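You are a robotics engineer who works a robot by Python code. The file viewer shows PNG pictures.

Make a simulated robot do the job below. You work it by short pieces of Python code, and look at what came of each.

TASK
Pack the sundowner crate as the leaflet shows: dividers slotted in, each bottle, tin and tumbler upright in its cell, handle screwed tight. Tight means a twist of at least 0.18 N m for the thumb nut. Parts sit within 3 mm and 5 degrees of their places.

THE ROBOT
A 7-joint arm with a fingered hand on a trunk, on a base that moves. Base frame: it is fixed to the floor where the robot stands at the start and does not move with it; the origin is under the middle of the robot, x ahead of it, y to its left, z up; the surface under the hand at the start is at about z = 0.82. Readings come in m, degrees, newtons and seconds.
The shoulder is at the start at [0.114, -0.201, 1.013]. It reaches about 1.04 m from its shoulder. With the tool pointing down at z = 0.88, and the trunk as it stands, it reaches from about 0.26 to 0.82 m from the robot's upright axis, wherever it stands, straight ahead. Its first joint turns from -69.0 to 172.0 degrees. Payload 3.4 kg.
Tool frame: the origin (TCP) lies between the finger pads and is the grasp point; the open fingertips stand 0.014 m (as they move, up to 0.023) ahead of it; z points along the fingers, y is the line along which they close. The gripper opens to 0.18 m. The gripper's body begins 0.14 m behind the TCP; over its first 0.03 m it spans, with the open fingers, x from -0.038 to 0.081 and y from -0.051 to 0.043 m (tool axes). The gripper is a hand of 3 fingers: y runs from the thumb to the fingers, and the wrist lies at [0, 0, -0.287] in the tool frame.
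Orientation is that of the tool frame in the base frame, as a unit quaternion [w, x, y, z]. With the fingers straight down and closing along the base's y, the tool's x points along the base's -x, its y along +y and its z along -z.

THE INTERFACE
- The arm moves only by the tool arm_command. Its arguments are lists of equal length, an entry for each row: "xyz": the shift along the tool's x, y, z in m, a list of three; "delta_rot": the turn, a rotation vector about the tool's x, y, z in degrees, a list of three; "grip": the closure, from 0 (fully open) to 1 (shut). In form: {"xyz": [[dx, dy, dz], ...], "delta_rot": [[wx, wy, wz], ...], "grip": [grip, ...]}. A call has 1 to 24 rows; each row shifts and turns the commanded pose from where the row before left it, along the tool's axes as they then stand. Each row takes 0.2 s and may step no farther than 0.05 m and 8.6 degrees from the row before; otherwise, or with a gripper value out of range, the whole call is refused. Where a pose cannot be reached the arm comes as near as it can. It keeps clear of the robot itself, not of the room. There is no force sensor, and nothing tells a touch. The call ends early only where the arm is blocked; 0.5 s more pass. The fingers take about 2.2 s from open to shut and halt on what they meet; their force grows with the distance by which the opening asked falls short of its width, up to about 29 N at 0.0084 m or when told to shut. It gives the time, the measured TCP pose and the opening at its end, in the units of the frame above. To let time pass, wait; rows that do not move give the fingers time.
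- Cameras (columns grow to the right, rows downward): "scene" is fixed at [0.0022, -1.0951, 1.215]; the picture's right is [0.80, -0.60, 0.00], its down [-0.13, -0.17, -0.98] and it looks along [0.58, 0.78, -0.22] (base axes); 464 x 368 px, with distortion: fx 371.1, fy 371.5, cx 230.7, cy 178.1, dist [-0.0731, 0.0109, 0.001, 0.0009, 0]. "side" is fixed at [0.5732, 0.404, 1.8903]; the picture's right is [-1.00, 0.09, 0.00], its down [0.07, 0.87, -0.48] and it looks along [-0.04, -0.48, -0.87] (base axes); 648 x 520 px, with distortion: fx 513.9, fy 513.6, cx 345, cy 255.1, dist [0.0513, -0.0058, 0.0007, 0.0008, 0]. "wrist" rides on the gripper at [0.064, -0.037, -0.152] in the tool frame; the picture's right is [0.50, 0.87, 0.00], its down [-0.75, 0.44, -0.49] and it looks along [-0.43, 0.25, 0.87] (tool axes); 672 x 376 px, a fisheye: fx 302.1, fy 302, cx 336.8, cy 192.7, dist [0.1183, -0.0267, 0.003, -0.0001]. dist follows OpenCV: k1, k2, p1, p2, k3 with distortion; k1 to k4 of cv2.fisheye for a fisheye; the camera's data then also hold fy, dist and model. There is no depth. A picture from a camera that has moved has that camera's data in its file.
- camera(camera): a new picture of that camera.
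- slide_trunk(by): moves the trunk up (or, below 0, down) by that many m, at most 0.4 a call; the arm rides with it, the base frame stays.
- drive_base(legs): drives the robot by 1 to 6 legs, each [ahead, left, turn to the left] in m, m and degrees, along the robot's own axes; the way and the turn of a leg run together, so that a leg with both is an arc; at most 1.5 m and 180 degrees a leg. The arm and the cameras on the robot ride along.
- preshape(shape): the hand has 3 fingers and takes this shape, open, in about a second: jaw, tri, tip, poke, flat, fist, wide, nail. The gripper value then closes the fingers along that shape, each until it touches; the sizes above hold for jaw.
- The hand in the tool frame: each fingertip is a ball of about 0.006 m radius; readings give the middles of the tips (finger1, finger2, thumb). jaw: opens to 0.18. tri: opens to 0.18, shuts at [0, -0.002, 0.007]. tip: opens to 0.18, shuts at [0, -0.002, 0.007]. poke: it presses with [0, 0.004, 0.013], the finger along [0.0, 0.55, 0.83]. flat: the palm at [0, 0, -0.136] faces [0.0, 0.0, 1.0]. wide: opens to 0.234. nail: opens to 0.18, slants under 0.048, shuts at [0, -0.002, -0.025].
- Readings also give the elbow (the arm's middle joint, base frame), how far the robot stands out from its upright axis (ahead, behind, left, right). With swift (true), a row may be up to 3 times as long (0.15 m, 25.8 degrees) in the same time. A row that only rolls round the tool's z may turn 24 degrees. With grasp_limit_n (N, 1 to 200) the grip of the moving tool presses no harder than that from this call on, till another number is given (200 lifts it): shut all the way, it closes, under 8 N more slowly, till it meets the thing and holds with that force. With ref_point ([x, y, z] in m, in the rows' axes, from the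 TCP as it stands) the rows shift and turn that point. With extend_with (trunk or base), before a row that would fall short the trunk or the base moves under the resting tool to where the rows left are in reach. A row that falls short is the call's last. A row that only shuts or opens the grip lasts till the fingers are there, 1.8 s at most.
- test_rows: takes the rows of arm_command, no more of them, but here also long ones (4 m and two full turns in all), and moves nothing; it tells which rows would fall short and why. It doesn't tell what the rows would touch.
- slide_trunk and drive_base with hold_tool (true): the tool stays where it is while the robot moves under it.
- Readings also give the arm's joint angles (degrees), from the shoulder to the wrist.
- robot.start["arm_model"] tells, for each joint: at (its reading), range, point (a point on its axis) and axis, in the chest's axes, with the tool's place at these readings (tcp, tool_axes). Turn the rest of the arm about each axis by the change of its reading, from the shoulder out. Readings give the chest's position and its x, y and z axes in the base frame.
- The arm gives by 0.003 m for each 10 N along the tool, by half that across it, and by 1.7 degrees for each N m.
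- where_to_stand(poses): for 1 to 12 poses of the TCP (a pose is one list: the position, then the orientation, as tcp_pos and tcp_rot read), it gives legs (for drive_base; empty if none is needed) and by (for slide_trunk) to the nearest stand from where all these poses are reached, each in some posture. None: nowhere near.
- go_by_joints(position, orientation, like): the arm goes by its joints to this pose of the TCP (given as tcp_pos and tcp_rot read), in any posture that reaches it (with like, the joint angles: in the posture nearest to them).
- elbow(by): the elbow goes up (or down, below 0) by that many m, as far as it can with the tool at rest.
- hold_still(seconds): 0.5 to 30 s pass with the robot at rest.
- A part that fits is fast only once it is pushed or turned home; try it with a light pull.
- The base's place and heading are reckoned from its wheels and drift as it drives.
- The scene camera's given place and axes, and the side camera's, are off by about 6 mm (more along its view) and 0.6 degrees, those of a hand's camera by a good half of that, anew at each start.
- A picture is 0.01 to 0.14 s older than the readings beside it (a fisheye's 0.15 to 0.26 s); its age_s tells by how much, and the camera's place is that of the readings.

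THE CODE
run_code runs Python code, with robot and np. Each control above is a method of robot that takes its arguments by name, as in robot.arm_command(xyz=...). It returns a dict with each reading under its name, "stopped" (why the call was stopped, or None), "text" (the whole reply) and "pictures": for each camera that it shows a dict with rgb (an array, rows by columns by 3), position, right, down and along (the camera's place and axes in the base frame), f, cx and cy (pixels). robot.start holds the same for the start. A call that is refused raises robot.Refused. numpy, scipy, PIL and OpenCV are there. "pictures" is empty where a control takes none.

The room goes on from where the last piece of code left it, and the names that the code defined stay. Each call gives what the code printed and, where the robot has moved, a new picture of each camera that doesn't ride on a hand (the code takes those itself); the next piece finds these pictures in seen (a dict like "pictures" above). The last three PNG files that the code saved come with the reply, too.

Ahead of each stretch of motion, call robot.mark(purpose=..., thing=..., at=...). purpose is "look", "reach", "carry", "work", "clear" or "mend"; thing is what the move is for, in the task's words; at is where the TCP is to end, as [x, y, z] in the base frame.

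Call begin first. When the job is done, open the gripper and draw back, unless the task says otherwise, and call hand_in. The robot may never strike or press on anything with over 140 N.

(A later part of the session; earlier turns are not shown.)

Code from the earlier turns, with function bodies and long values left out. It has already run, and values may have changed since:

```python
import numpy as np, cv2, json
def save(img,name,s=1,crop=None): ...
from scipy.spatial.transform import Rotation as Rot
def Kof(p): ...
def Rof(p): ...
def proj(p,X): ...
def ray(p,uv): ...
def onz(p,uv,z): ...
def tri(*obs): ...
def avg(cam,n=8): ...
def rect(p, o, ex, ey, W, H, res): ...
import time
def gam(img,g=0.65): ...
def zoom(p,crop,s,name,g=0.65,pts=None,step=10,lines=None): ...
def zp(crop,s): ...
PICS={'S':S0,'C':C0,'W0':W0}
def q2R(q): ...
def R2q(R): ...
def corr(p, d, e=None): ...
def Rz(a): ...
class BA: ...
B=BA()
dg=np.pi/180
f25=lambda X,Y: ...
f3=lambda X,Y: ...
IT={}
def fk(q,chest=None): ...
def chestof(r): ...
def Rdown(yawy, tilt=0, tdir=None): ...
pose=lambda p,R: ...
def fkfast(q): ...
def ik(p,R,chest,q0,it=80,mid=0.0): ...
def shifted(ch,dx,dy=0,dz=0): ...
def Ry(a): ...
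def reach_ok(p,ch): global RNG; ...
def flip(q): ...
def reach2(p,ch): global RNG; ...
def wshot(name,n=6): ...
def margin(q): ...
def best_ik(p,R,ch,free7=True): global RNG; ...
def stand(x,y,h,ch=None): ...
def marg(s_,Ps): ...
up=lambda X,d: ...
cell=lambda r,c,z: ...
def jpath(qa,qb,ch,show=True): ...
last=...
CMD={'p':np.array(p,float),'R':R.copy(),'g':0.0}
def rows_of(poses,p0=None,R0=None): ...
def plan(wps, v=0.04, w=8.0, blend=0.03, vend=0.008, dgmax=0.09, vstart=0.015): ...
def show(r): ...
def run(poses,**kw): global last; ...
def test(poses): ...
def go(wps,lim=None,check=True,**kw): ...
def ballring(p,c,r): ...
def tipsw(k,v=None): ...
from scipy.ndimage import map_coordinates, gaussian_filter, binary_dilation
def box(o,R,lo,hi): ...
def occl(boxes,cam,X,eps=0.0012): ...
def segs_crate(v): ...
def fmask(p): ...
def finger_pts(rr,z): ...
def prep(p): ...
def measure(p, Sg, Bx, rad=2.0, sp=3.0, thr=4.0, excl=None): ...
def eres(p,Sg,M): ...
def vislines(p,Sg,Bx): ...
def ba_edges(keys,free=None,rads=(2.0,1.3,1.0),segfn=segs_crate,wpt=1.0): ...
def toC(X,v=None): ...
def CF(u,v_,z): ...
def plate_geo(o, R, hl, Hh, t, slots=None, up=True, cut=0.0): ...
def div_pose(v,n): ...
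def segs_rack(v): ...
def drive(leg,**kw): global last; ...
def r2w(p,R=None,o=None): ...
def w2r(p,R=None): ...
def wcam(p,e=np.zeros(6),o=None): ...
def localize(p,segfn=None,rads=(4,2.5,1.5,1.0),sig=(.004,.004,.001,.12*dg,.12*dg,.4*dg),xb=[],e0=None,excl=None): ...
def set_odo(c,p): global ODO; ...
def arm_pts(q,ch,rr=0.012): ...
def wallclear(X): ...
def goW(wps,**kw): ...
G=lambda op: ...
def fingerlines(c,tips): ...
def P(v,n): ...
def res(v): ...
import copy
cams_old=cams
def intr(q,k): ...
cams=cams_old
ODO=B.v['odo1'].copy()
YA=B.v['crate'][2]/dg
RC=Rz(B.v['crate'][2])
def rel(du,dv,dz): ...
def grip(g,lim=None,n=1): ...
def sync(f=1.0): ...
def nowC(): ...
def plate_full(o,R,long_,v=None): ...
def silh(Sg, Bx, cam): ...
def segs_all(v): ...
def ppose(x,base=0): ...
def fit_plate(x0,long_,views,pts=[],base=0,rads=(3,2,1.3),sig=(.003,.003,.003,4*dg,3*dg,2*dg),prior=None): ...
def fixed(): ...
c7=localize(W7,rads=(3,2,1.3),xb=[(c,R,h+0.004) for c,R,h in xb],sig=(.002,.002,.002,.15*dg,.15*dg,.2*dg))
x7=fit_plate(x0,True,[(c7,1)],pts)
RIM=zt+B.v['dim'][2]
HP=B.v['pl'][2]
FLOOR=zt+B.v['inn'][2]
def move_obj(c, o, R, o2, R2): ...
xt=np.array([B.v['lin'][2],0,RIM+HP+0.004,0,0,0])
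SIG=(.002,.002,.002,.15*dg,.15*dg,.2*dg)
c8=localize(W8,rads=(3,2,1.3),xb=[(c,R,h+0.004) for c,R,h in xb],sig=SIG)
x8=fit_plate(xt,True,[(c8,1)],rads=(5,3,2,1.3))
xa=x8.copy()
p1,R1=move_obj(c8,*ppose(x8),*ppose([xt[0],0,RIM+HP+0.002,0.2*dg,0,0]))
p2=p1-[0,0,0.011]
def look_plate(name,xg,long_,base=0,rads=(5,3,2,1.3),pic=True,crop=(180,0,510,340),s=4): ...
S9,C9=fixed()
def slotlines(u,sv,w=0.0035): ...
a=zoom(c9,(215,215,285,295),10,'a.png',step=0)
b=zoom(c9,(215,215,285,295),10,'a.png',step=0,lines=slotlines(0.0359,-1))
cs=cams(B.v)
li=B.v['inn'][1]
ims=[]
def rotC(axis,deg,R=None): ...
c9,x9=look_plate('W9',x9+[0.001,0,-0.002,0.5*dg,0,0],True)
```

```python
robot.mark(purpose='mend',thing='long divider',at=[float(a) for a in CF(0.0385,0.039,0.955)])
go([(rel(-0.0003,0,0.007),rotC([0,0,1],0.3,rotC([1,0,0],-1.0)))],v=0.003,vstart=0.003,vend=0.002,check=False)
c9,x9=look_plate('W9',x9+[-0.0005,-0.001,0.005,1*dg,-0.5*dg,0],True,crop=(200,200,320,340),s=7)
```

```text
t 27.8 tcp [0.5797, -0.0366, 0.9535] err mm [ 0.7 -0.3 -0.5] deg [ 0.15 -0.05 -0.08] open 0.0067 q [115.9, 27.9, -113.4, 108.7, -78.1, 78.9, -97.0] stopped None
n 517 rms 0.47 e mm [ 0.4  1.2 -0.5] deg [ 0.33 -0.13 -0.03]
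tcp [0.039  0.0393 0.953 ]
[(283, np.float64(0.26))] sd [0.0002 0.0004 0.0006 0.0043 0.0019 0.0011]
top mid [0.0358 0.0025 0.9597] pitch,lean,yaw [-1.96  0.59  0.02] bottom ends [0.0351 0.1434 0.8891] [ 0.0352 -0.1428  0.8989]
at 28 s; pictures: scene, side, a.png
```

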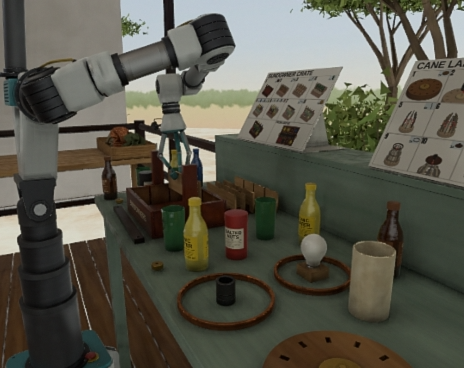

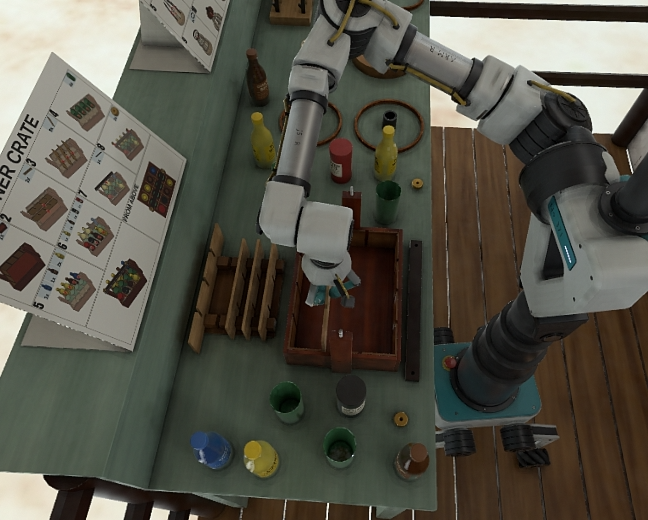

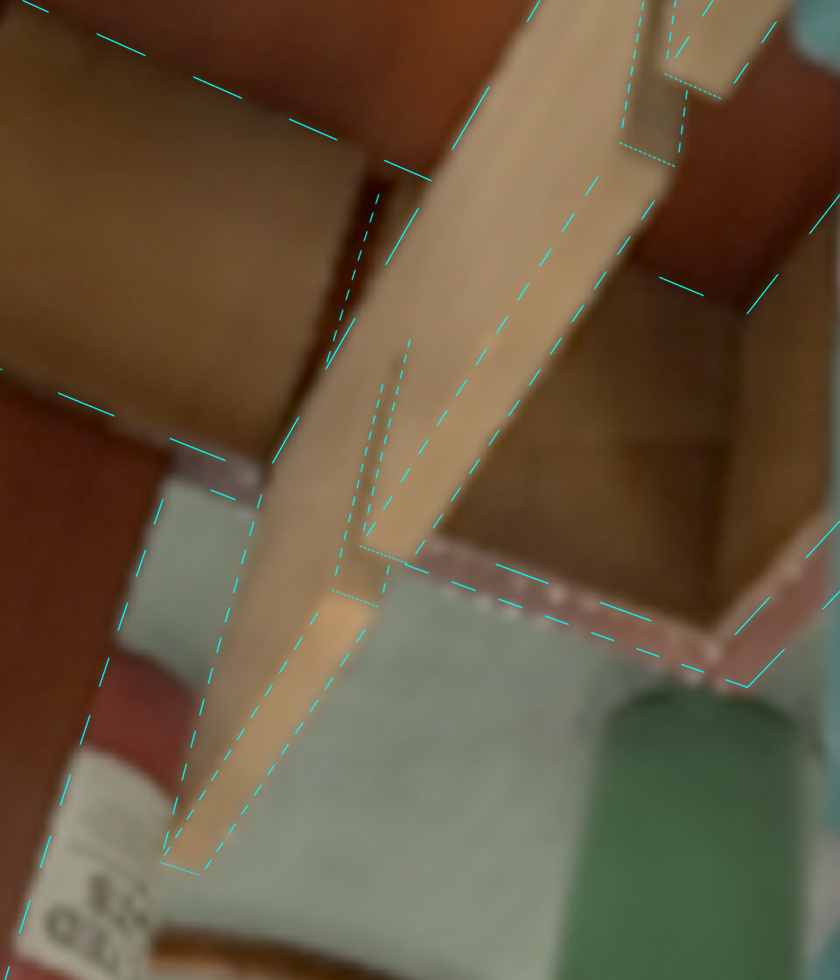

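```python
Rk=CMD['R'].copy()
go([(rel(0.0003,0.0006,-0.001),rotC([0,0,1],2.5))],w=0.45,check=False)
c9,x9=look_plate('W9',x9+[0.0,-0.001,-0.003,1*dg,0,0.2*dg],True,crop=(200,200,320,340),s=7)
```

```text
t 29.3 tcp [0.5802, -0.0363, 0.9534] err mm [ 0.8 -0.5  0.4] deg [ 0.17 -0.13  0.03] open 0.0067 q [115.7, 28.0, -113.2, 109.1, -78.7, 78.8, -99.2] stopped None
n 529 rms 0.44 e mm [ 0.4  0.3 -0.7] deg [-0.12 -0.16 -0.16]
tcp [0.0395 0.0388 0.9527]
[(284, np.float64(0.25))] sd [0.0002 0.0003 0.0006 0.0043 0.002  0.0012]
top mid [0.036  0.0024 0.9607] pitch,lean,yaw [-1.63  0.85 -0.01] bottom ends [0.035  0.1436 0.8909] [ 0.035  -0.1426  0.899 ]
at 29 s; pictures: scene, side, a.png
```

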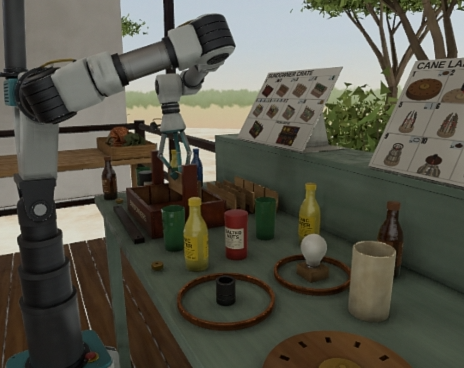

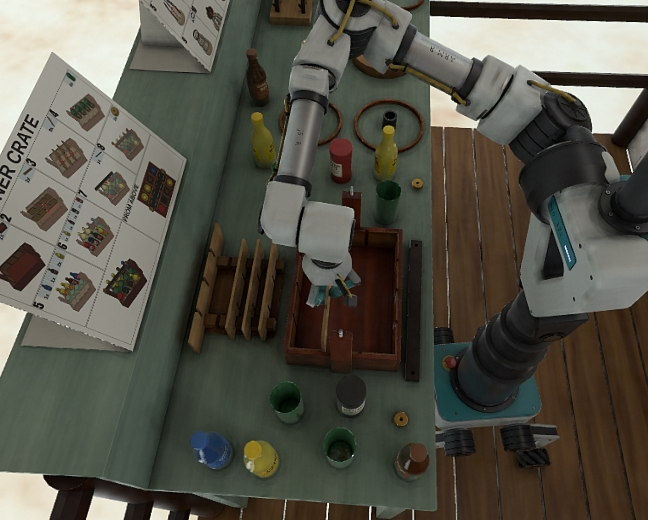

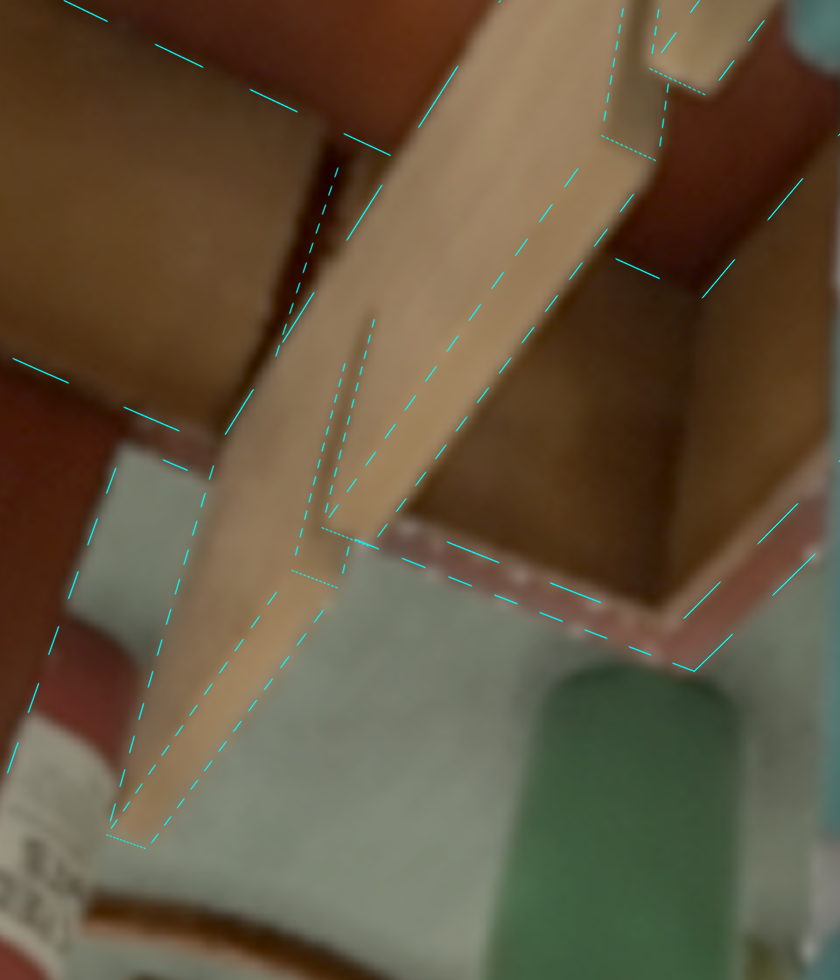

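```python
go([(rel(0.0,0.0005,0.001),rotC([1,0,0],-2.8,rotC([0,0,1],-2.3)))],w=0.9,check=False)
c9,x9=look_plate('W9',x9+[0.0,0,0.002,-1*dg,0,0],True,crop=(200,200,320,340),s=7)
def inhand(c,x,base=0):
    o,R=ppose(x,base);Rr=c['R'].T@R;R0=Rdown(YA+base).T@RC@Rz(base*dg);print('in hand',c['R'].T@(o-c['tcp']),(Rot.from_matrix(R0.T@Rr).as_rotvec()/dg).round(2))
inhand(c7,x7);inhand(c8,x8);inhand(c9,x9)
```

```text
t 30.7 tcp [0.5802, -0.0364, 0.9536] err mm [ 0.8 -1.1 -0.4] deg [ 0.16 -0.11  0.13] open 0.0067 q [116.4, 25.4, -114.5, 107.3, -77.3, 80.1, -97.3] stopped None
n 513 rms 0.46 e mm [ 0.1  0.3 -0.4] deg [ 0.16 -0.12  0.13]
tcp [0.0393 0.0386 0.9532]
[(282, np.float64(0.26))] sd [0.0002 0.0004 0.0007 0.0043 0.0021 0.0012]
top mid [0.0359 0.0018 0.9604] pitch,lean,yaw [-1.54  0.74 -0.01] bottom ends [0.035  0.1432 0.8908] [ 0.035  -0.1431  0.8985]
in hand [-0.0383 -0.0027 -0.0012] [ 6.21  2.33 -0.54]
in hand [-0.0378 -0.0025 -0.0022] [ 6.45  2.56 -0.89]
in hand [-0.0374 -0.0042 -0.0014] [ 7.59  3.78 -1.54]
at 31 s; pictures: scene, side, a.png
```

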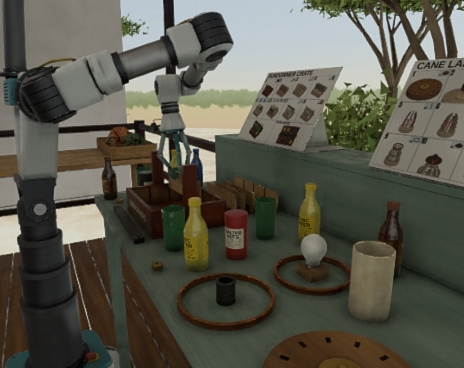

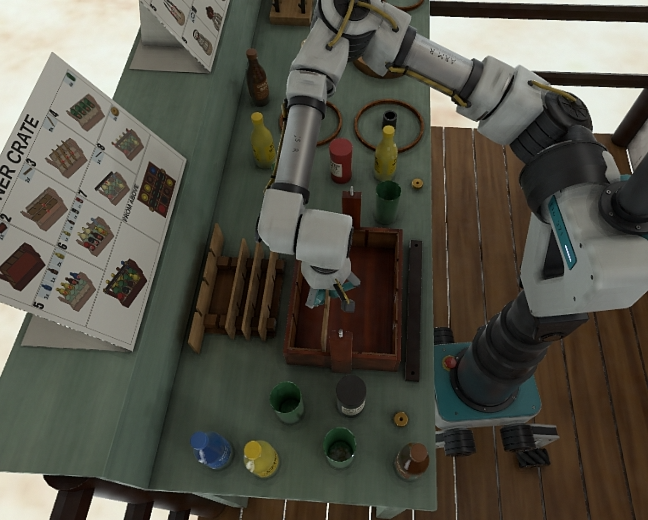

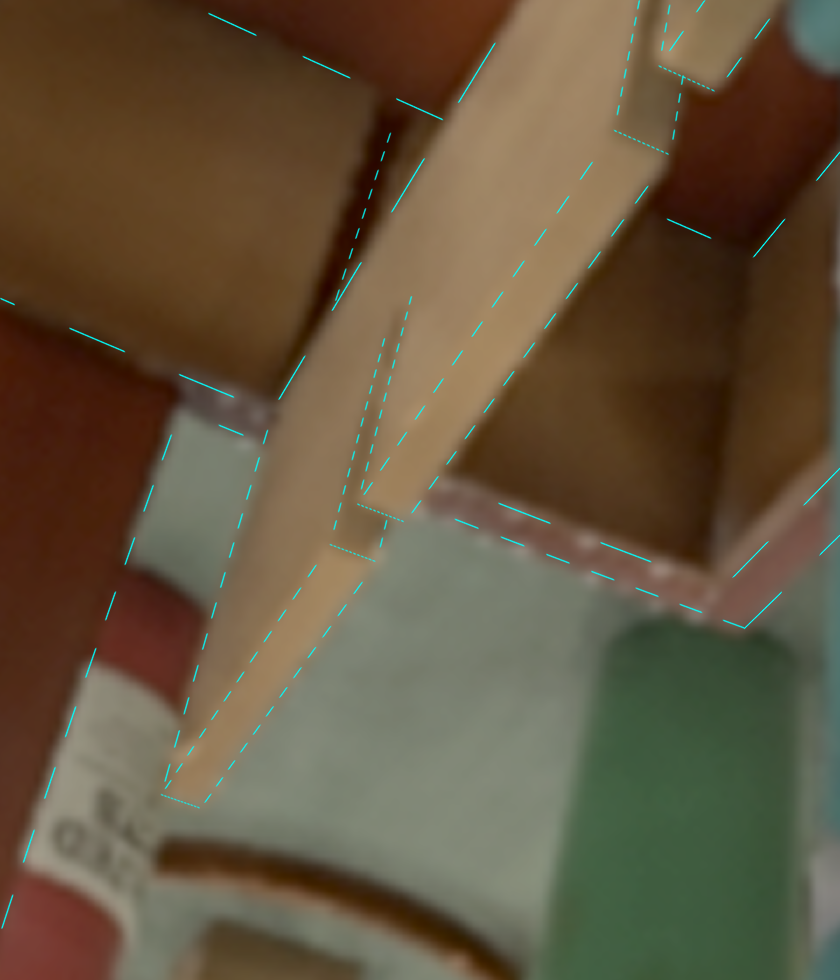

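```python
S9,C9=fixed();Sg,Bx=plate_full(*ppose(x9),True);Sc,Bc=segs_all(B.v)
a=zoom(c9,(385,80,475,170),8,'a.png',step=0);b=zoom(c7,(125,50,215,140),8,'a.png',step=0);save(np.hstack([a,b]),'a.png')
a=zoom(S9,(305,325,350,370),16,'b.png',step=0);b=zoom(S9,(305,325,350,370),16,'b.png',step=0,lines=vislines(S9,Sg+Sc,Bx+Bc));save(np.hstack([a,b]),'b.png')
a=zoom(C9,(155,155,215,215),12,'b2.png',step=0);b=zoom(C9,(155,155,215,215),12,'b2.png',step=0,lines=vislines(C9,Sg+Sc,Bx+Bc));save(np.hstack([a,b]),'c.png')
import os;os.remove('b2.png')
```

```text
at 31 s; pictures: a.png, b.png, c.png
```

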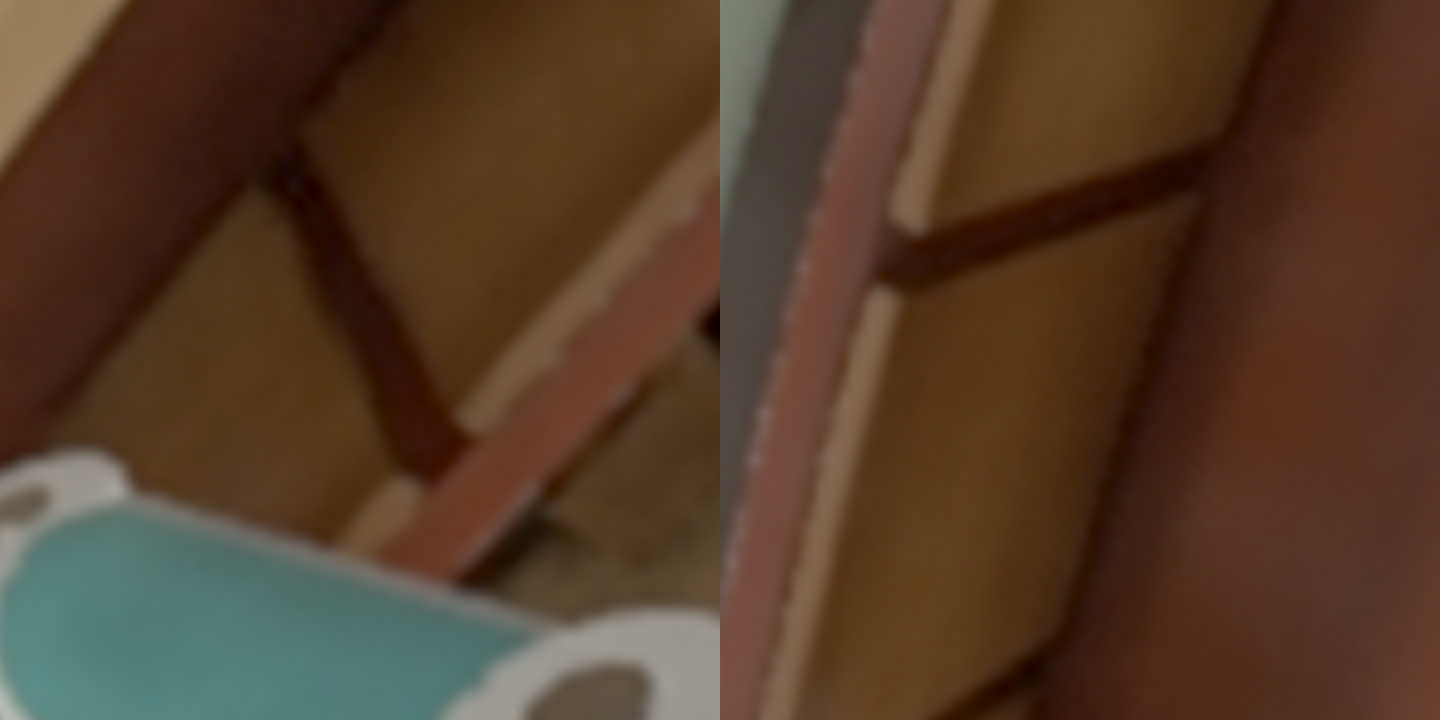

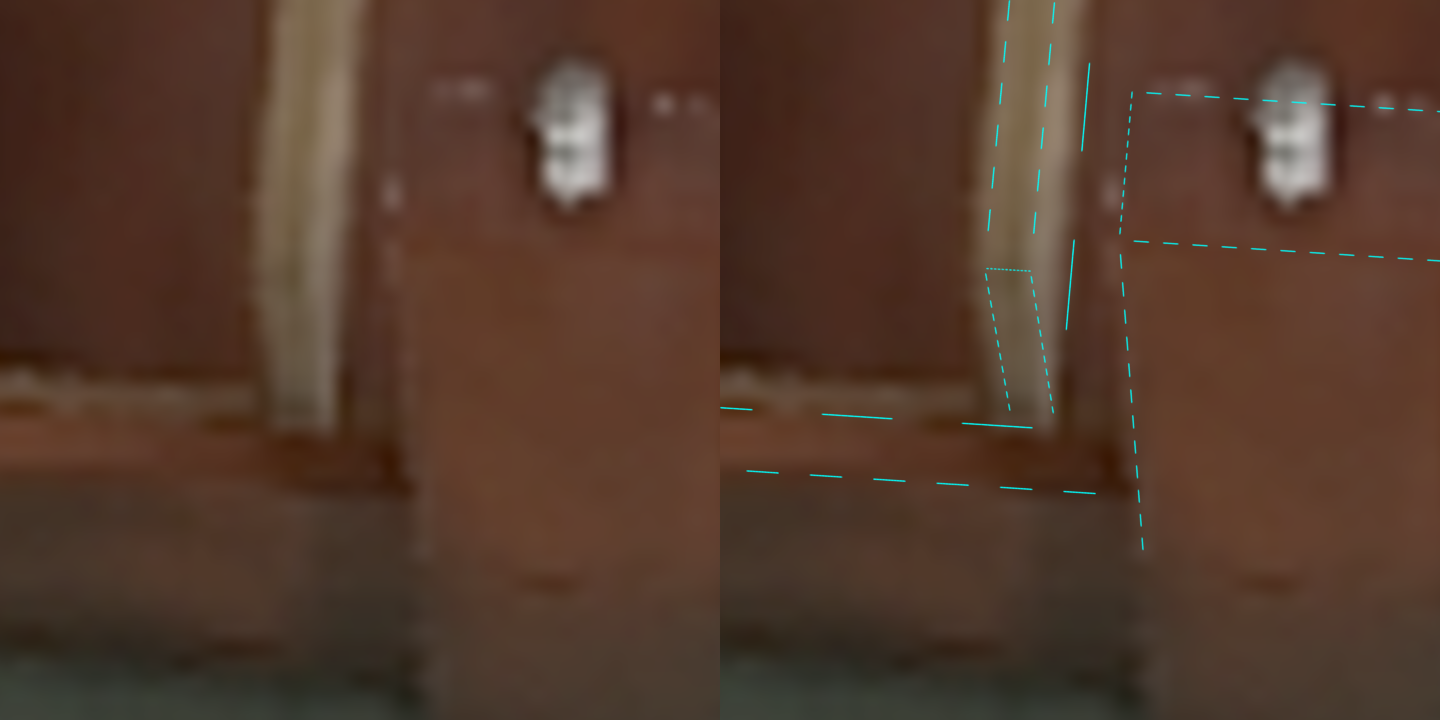

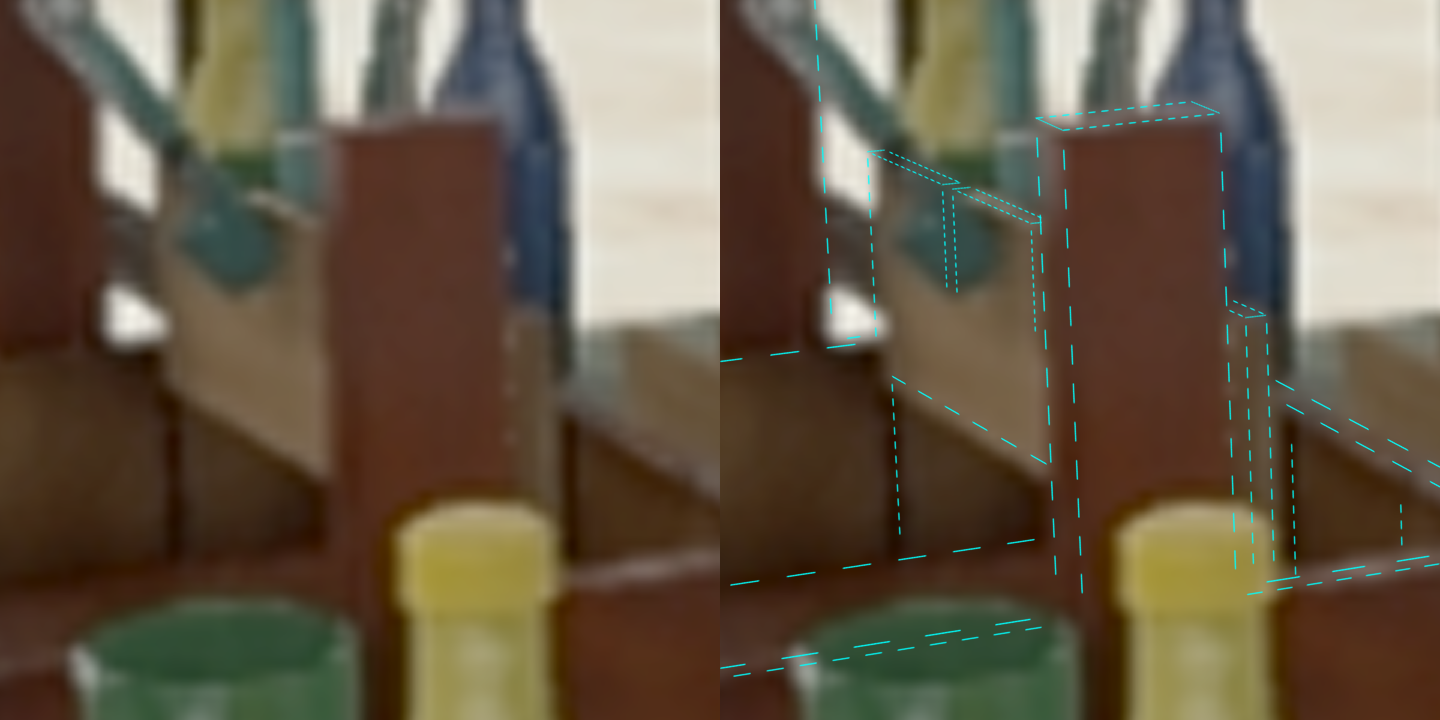

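```python
B.v['pl'][2]=0.0675;HP=0.0675
p1=rel(0,0,0.010);R1=rotC([1,0,0],3.0);p2=rel(0,0.004,0.0125);R2=rotC([1,0,0],5.5)
go([(p1,R1),(p2,R2)],v=0.003,w=1.0,vstart=0.003,vend=0.002,blend=0,check=False,lim=200);print(last['fingertips'])
c9,x9=look_plate('W9',[0.036,0.003,0.970,2.8*dg,0,0],True,crop=(200,200,320,340),s=7,rads=(7,5,3,2,1.3));inhand(c9,x9)
```

```text
t 32.3 tcp [0.5792, -0.0319, 0.9648] err mm [-0.9 -0.6 -1.7] deg [0.14 0.13 0.12] open 0.0074 q [116.7, 29.5, -112.5, 109.4, -77.1, 77.8, -98.2] stopped None
[[0.0033, 0.0044, 0.0055], [-0.0035, 0.004, 0.0058], [0.0, -0.0085, 0.0054]]
n 501 rms 0.45 e mm [-0.   1.6  0.7] deg [-0.43 -0.11  0.04]
tcp [0.0372 0.0442 0.9655]
[(287, np.float64(0.26))] sd [0.0002 0.0003 0.0006 0.0036 0.002  0.001 ]
top mid [0.0362 0.0045 0.9703] pitch,lean,yaw [ 2.68  1.33 -0.65] bottom ends [0.0363 0.1507 0.9096] [ 0.0329 -0.1354  0.8963]
in hand [-0.0399 -0.0019 -0.002 ] [ 6.93  4.23 -2.09]
at 32 s; pictures: scene, side, a.png
```

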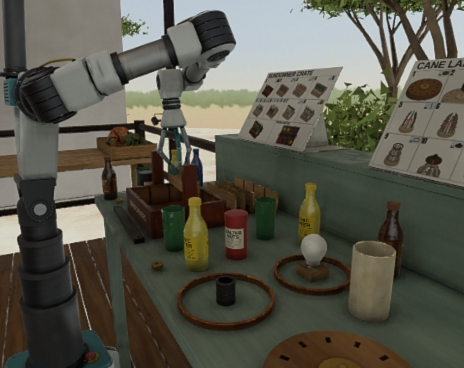

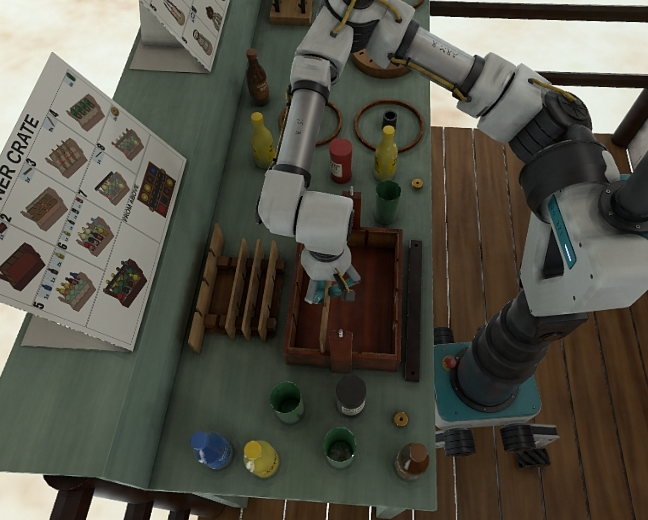

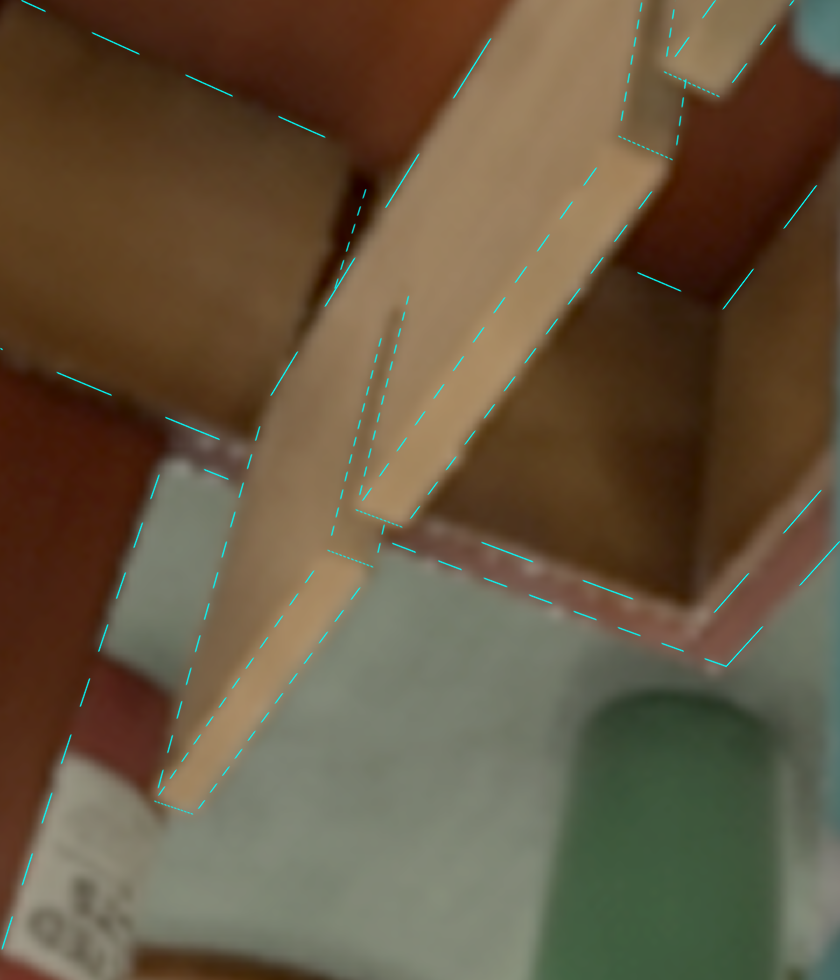

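```python
Bsave=copy.deepcopy((B.v,B.pr))
EXB={'W7':x7,'W8':x8,'W9':x9}
for k,c in(('W7',c7),('W8',c8),('W9',c9)):B.add('e'+k,c['e'],[.001]*3+[.1*dg]*3,np.zeros(6));PICS[k]['odo']='odo1'
for k in('W0','W1','W2','W3','W4','W5'):B.pr['e'+k]=(np.zeros(6),np.array([.001]*3+[.1*dg]*3))
B.add('kW',[0,0,0,0],[0.01,0.02,0.02,0.01])
def cams(v):
    o=cams_old(v)
    for k in o:
        if k[0]=='W':intr(o[k],v['kW'])
    return o
def ba2(keys,rads,wpt=0.5,free=None):
    for rad in rads:
        cs=cams(B.v);Sg,Bx=segs_crate(B.v)
        Ms={k:measure(cs[k],Sg,Bx+([(c,R,h+0.004) for c,R,h in plate_full(*ppose(EXB[k]),True)[1]] if k in EXB else []),rad if k in EXB else min(rad,1.2),sp=3.0) for k in keys}
        def f(v):
            cs=cams(v);Sg,_=segs_crate(v);return np.concatenate([res(v)*wpt]+[eres(cs[k],Sg,Ms[k])/(0.5 if k in EXB else 0.8) for k in keys])
        B.solve(f,free);cs=cams(B.v);Sg,_=segs_crate(B.v);print(rad,{k:(len(Ms[k]),round(float(eres(cs[k],Sg,Ms[k]).std()),2)) for k in keys})
    return Ms
free=[k for k in B.v if k not in IT and k not in('nR','nL','bar','dC','dS')]
t0=time.time();Ms=ba2(['W0','W2','W3','W4','W7','W8','W9'],(2.5,1.5),free=free);print(time.time()-t0)
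for k in free:print(k,B.v[k],B.sd[k])
cs=cams(B.v);Sg,Bx=segs_crate(B.v)
for k in('W7','W9'):
    M=Ms[k];e=eres(cs[k],Sg,M)/M[:,6];print(k,[(int(i),int((M[:,0]==i).sum()),round(float(np.median(e[M[:,0]==i])),2)) for i in np.unique(M[:,0])])
zoom(cs['W9'],(130,0,530,340),3.6,'a.png',step=0,lines=vislines(cs['W9'],Sg,Bx+plate_full(*ppose(x9),True)[1]));
```

```text
2.5 {'W0': (442, 0.35), 'W2': (388, 0.35), 'W3': (592, 0.36), 'W4': (614, 0.32), 'W7': (515, 0.48), 'W8': (526, 0.49), 'W9': (506, 0.44)}
1.5 {'W0': (442, 0.34), 'W2': (379, 0.34), 'W3': (587, 0.36), 'W4': (609, 0.33), 'W7': (508, 0.42), 'W8': (510, 0.39), 'W9': (502, 0.4)}
27.30042791366577
dW [0.0032 0.0022 0.0064 0.0137 0.0121 0.0033] [0.0005 0.0006 0.001  0.0028 0.0023 0.0014]
crate [ 0.5354 -0.0676 -0.1539] [0.0003 0.0004 0.0013]
zt [0.8224] [0.001]
dim [0.117  0.1528 0.0769] [0.0002 0.0003 0.0009]
stud [0.1541 0.2218] [0.0004 0.0012]
post [0.0195 0.1455 0.1629 0.1956] [0.0001 0.0003 0.0003 0.001 ]
inn [0.1052 0.1408 0.0088] [0.0002 0.0002 0.001 ]
eW0 [-0.0015  0.0001 -0.0018 -0.001  -0.0002  0.0015] [0.0007 0.0006 0.0007 0.0012 0.0013 0.0012]
eW1 [-0.0004 -0.     -0.0007 -0.0006  0.0005  0.    ] [0.0008 0.0008 0.001  0.0015 0.0015 0.0015]
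eW2 [ 0.0008 -0.0014 -0.0017  0.0013  0.0007 -0.0014] [0.0006 0.0007 0.0007 0.0014 0.0013 0.0012]
eW3 [ 0.      0.0007 -0.0012 -0.0008  0.0008 -0.0002] [0.0005 0.0006 0.0005 0.0012 0.0011 0.0011]
lin [0.0045 0.075  0.036  0.0719 0.006 ] [0.0001 0.0009 0.0002 0.0002 0.001 ]
dL1 [ 0.3085 -0.0002  0.0006 -0.0022] [0.0006 0.0006 0.0024 0.0092]
dL2 [ 0.2745  0.0004 -0.0009 -0.0006] [0.0005 0.0005 0.0026 0.0105]
dS1 [ 0.241   0.0004  0.0001 -0.0001] [0.0005 0.0005 0.0029 0.0105]
dS2 [ 0.2066  0.      0.0004 -0.    ] [0.0009 0.0009 0.0046 0.0105]
dS3 [ 0.1723 -0.0004 -0.      0.    ] [0.0009 0.0009 0.0046 0.0105]
pl [0.1433 0.1075 0.0637 0.0054 0.0729] [0.0005 0.0004 0.0026 0.0003 0.001 ]
odo1 [-0.0002  0.0013 -0.0015] [0.0007 0.0008 0.0014]
sw [0.0086] [0.0004]
eW4 [-0.0001 -0.0002 -0.0013  0.0007 -0.0022  0.    ] [0.0005 0.0005 0.0005 0.0012 0.0013 0.001 ]
eW5 [ 0.0004 -0.0003  0.0035  0.0004 -0.0004 -0.    ] [0.0006 0.0007 0.0008 0.0016 0.0017 0.0014]
rb [0.0066] [0.0004]
eW7 [ 0.0003 -0.0005  0.0005 -0.0012 -0.0018  0.0003] [0.0005 0.0005 0.0005 0.0011 0.0011 0.0009]
eW8 [-0.0006  0.0002  0.0015  0.009   0.0038 -0.0018] [0.0005 0.0005 0.0005 0.0012 0.0012 0.001 ]
eW9 [-0.0001  0.001   0.001  -0.0068 -0.0023  0.0014] [0.0005 0.0005 0.0005 0.0012 0.0012 0.0009]
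kW [-0.0081  0.0198 -0.0686 -0.0044] [0.0018 0.0067 0.0103 0.0015]
W7 [(0, 45, -0.22), (2, 20, -0.02), (3, 38, -0.06), (4, 15, -0.09), (5, 43, -0.09), (6, 7, 0.36), (7, 1, -0.69), (17, 7, -1.38), (20, 81, 0.09), (21, 9, -0.12), (22, 18, 0.03), (23, 78, 0.03), (24, 28, 0.82), (25, 61, -0.08), (26, 22, -0.84), (28, 14, -0.02), (38, 10, -1.09), (39, 11, 0.32)]
W9 [(0, 45, 0.21), (2, 20, -0.0), (3, 41, -0.25), (4, 15, -0.19), (5, 43, 0.09), (6, 2, 0.34), (17, 7, -1.33), (20, 82, 0.08), (21, 11, -0.24), (22, 17, 0.21), (23, 78, 0.01), (24, 27, 0.5), (25, 61, 0.05), (26, 18, -0.54), (28, 12, 0.01), (38, 11, -1.12), (39, 12, 0.51)]
at 32 s; pictures: a.png
```

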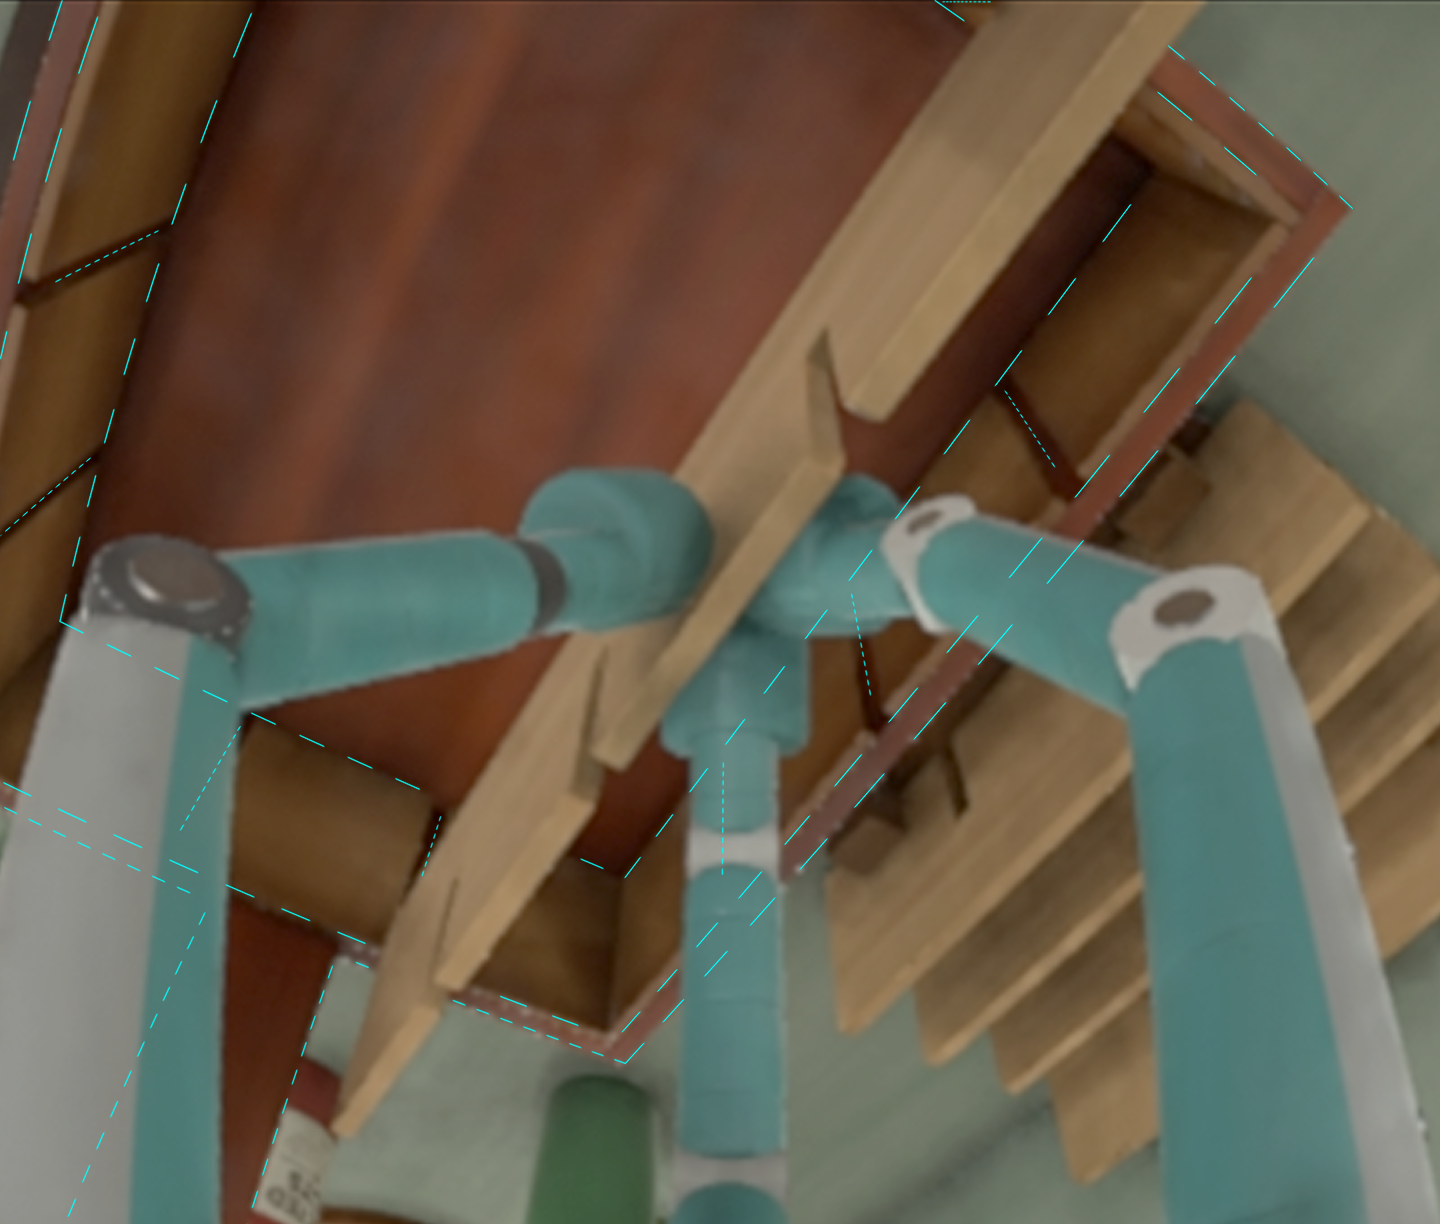

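```python
B.v,B.pr=copy.deepcopy(Bsave);cams=cams_old
SIG=(.002,.002,.002,.35*dg,.35*dg,.3*dg)
xb=[(c,R,h+0.004) for c,R,h in plate_full(*ppose(x9),True)[1]]
c9=localize(PICS['W9'],rads=(3,2,1.3),xb=xb,sig=SIG)
def topview(c,z,u0,u1,v0,v1,res_=0.00025,lines=[],g=0.65):
    im=gam(rect(c,CF(u1,v1,z),-RC[:,1],-RC[:,0],v1-v0,u1-u0,res_),g)
    for L in lines:
        q=np.array([[(v1-b)/res_,(u1-a)/res_] for a,b in L]);cv2.polylines(im,[(q*16).astype(np.int32)],False,(0,255,255),1,cv2.LINE_AA,4)
    return im
w,l,h=B.v['dim'];wi,li,fz=B.v['inn'];RL=lambda a,b:[(a,b),(a,-b),(-a,-b),(-a,b),(a,b)]
LN=[RL(w,l),RL(wi+.004,li+.004)]+[[(s*0.0359+d,t*li),(s*0.0359+d,t*(li+.004))] for s in(1,-1) for t in(1,-1) for d in(-.0033,.0033)]+[[(t*wi,s*0.0719+d),(t*(wi+.004),s*0.0719+d)] for s in(1,0,-1) for t in(1,-1) for d in(-.0033,.0033)]
save(topview(c9,RIM,-0.135,0.135,-0.18,0.18,0.00022,LN),'a.png')
```

```text
n 492 rms 0.45 e mm [-0.1  1.6  0.7] deg [-0.43 -0.13  0.04]
at 32 s; pictures: a.png
```

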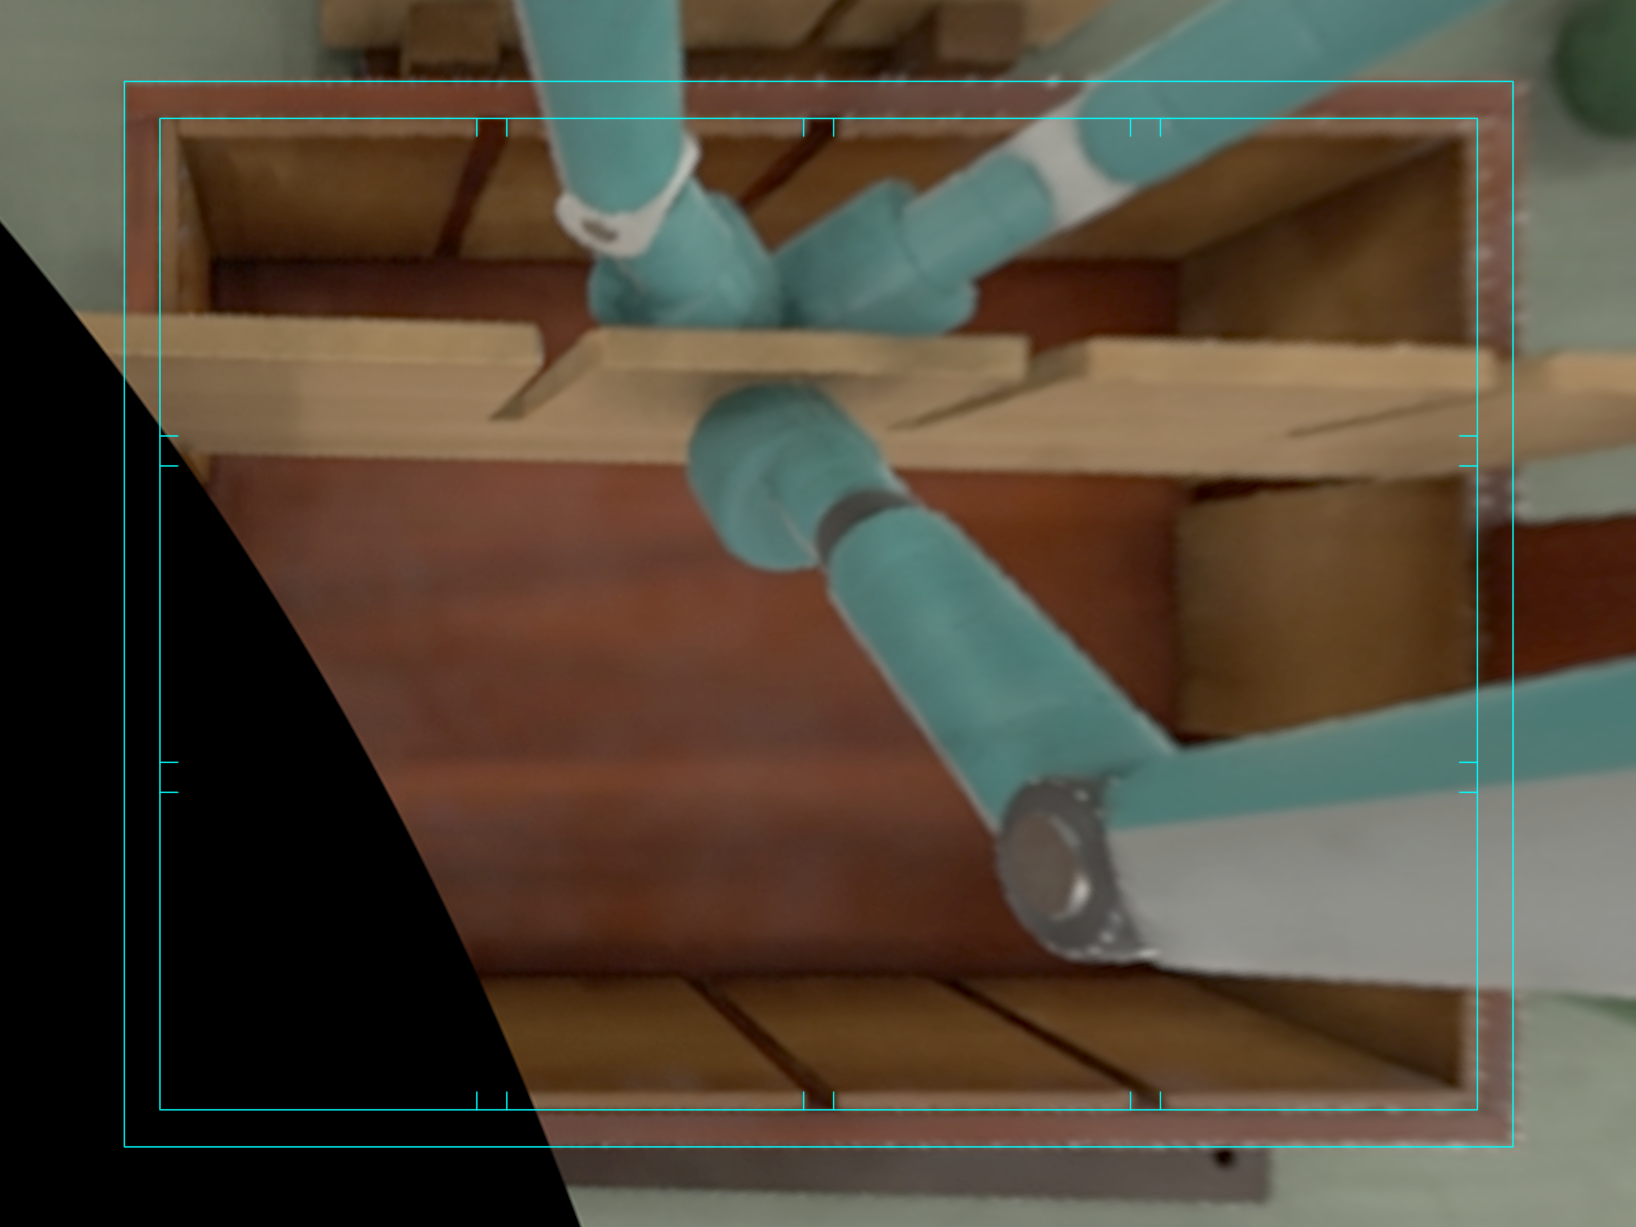

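```python
def prof(c,A,dirn,along,n=15,half=0.009,res_=0.0001):
    s=np.arange(-half,half,res_);X=np.array(A)+s[None,:,None]*np.array(dirn)+np.linspace(0,1,n)[:,None,None]*np.array(along)
    uv=proj(c,X.reshape(-1,3));g=c['rgb'].astype(float)[...,:2].mean(-1)
    return s,map_coordinates(g,[uv[:,1],uv[:,0]],order=3).reshape(n,-1).mean(0)
def edges1d(s,g):
    d=np.gradient(gaussian_filter(g,2));return round(s[d.argmin()]*1e3,2),round(s[d.argmax()]*1e3,2)
cs=cams(B.v);import matplotlib;matplotlib.use('Agg');import matplotlib.pyplot as plt
fig,ax=plt.subplots(1,2,figsize=(14,6))
for k,c in[('W4',cs['W4']),('W7',c7),('W8',c8),('W9',c9),('S',cs['S'])]:
    s,g=prof(c,CF(0.0359,-li,FLOOR+0.006),RC[:,0],[0,0,0.014]);ax[0].plot(s*1e3,g,label=k);print('right rear slot',k,edges1d(s[:120] if k in('W7','W8','W9') else s,g[:120] if k in('W7','W8','W9') else g))
for k,c in[('W7',c7),('W8',c8),('W9',c9)]:
    for nm,A in[('back+',CF(wi,0.0719,FLOOR+0.03)),('front0',CF(-wi,0,FLOOR+0.03))]:
        s,g=prof(c,A,RC[:,1],[0,0,0.025]);ax[1].plot(s*1e3,g,label=k+nm);print(nm,k,edges1d(s,g))
ax[0].legend();ax[1].legend();ax[0].grid();ax[1].grid();plt.savefig('a.png');plt.close()
```

```text
Traceback (most recent call last):
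  File "code48", line 8, in <module>
    cs=cams(B.v);import matplotlib;matplotlib.use('Agg');import matplotlib.pyplot as plt
                 ^^^^^^^^^^^^^^^^^
ModuleNotFoundError: No module named 'matplotlib'
at 32 s; pictures: none, as the robot has not moved
```

```python
cs=cams(B.v)
print('mm  ',np.arange(-7,8))
for k,c in[('W4',cs['W4']),('W7',c7),('W8',c8),('W9',c9),('S',cs['S'])]:
    s,g=prof(c,CF(0.0359,-li,FLOOR+0.004),RC[:,0],[0,0,0.012]);n=110 if k in('W7','W8','W9') else 999;print('right rear slot',k,edges1d(s[:n],g[:n]),g[20:170:10].round())
for k,c in[('W7',c7),('W8',c8),('W9',c9)]:
    for nm,A in[('back+',CF(wi,0.0719,FLOOR+0.035)),('front0',CF(-wi,0,FLOOR+0.035))]:
        s,g=prof(c,A,RC[:,1],[0,0,0.022]);print(nm,k,edges1d(s,g),g[20:170:10].round())
```

```text
mm   [-7 -6 -5 -4 -3 -2 -1  0  1  2  3  4  5  6  7]
right rear slot W4 (np.float64(-3.2), np.float64(2.9)) [35. 34. 31. 25. 19. 13. 10.  9. 11. 15. 22. 28. 32. 34. 34.]
right rear slot W7 (np.float64(-3.6), np.float64(-0.1)) [ 39.  38.  35.  27.  17.  12.  24.  49.  74.  90.  97.  98.  99. 101. 103.]
right rear slot W8 (np.float64(-3.7), np.float64(1.5)) [35. 34. 31. 23. 14.  8.  7.  7. 10. 17. 27. 36. 45. 61. 79.]
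right rear slot W9 (np.float64(-3.7), np.float64(1.6)) [35. 35. 32. 24. 15.  9.  8.  8. 10. 20. 38. 59. 79. 94. 99.]
right rear slot S (np.float64(-3.6), np.float64(3.4)) [32. 32. 28. 22. 14.  9.  7.  7.  9. 11. 18. 26. 31. 30. 27.]
back+ W7 (np.float64(-2.9), np.float64(3.6)) [55. 54. 52. 45. 33. 20. 15. 14. 15. 16. 20. 31. 38. 42. 44.]
front0 W7 (np.float64(-3.8), np.float64(3.4)) [35. 35. 33. 25. 15. 11. 12. 12. 13. 15. 23. 34. 41. 43. 43.]
back+ W8 (np.float64(-3.5), np.float64(3.3)) [42. 41. 40. 33. 22. 14. 13. 13. 12. 13. 20. 32. 36. 39. 40.]
front0 W8 (np.float64(-3.7), np.float64(3.6)) [34. 33. 31. 24. 15. 11. 11. 11. 11. 12. 19. 31. 39. 41. 41.]
back+ W9 (np.float64(-3.3), np.float64(3.6)) [42. 43. 40. 33. 24. 16. 14. 14. 13. 14. 17. 25. 30. 33. 34.]
front0 W9 (np.float64(-3.8), np.float64(3.3)) [40. 39. 36. 28. 20. 15. 14. 14. 14. 15. 23. 34. 39. 40. 40.]
at 32 s; pictures: none, as the robot has not moved
```

```python
def xfrom(corner,which,pitch,long_=True,lean=0,yaw=0,base=0):
    # plate pose with the given bottom corner (crate frame) and pitch
    hl=B.v['pl'][0 if long_ else 1];R=Rz(base*dg)@Rot.from_rotvec(np.array([pitch,lean,yaw])*dg).as_matrix()
    return np.r_[np.array(corner)-R@np.array([0,which*hl,-HP]),np.array([pitch,lean,yaw])*dg]
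x9=fit_plate(x9,True,[(c9,1)],rads=(2,1.3))
xt=xfrom([0.036,-0.1375,RIM-0.007],-1,2.7)
p_,R_=move_obj(c9,*ppose(x9),*ppose(xt))
go([(p_,R_)],w=0.8,v=0.002,vstart=0.002,vend=0.002,check=False)
c9,x9=look_plate('W9',xt,True,pic=False);inhand(c9,x9)
save(topview(c9,RIM,0.0,0.08,-0.18,-0.06,0.0001,LN),'a.png')
```

```text
[(287, np.float64(0.26))] sd [0.0002 0.0003 0.0006 0.0036 0.002  0.001 ]
top mid [0.0361 0.0045 0.9704] pitch,lean,yaw [ 2.68  1.31 -0.65] bottom ends [0.0363 0.1507 0.9096] [ 0.0329 -0.1354  0.8963]
t 33.5 tcp [0.5802, -0.0338, 0.9618] err mm [ 0.9 -0.5 -0.3] deg [0.05 0.02 0.2 ] open 0.0074 q [116.8, 29.7, -112.8, 110.8, -78.9, 77.1, -97.2] stopped None
n 498 rms 0.46 e mm [0.3 1.  0. ] deg [-0.17 -0.28  0.05]
tcp [0.0389 0.0419 0.9618]
[(282, np.float64(0.21))] sd [0.0002 0.0003 0.0006 0.004  0.002  0.0011]
top mid [0.0361 0.003  0.9663] pitch,lean,yaw [ 2.85 -0.22 -0.13] bottom ends [0.0366 0.1493 0.906 ] [ 0.036  -0.1367  0.8918]
in hand [-0.0391 -0.004  -0.002 ] [ 6.86  4.24 -2.31]
at 34 s; pictures: scene, side, a.png
```

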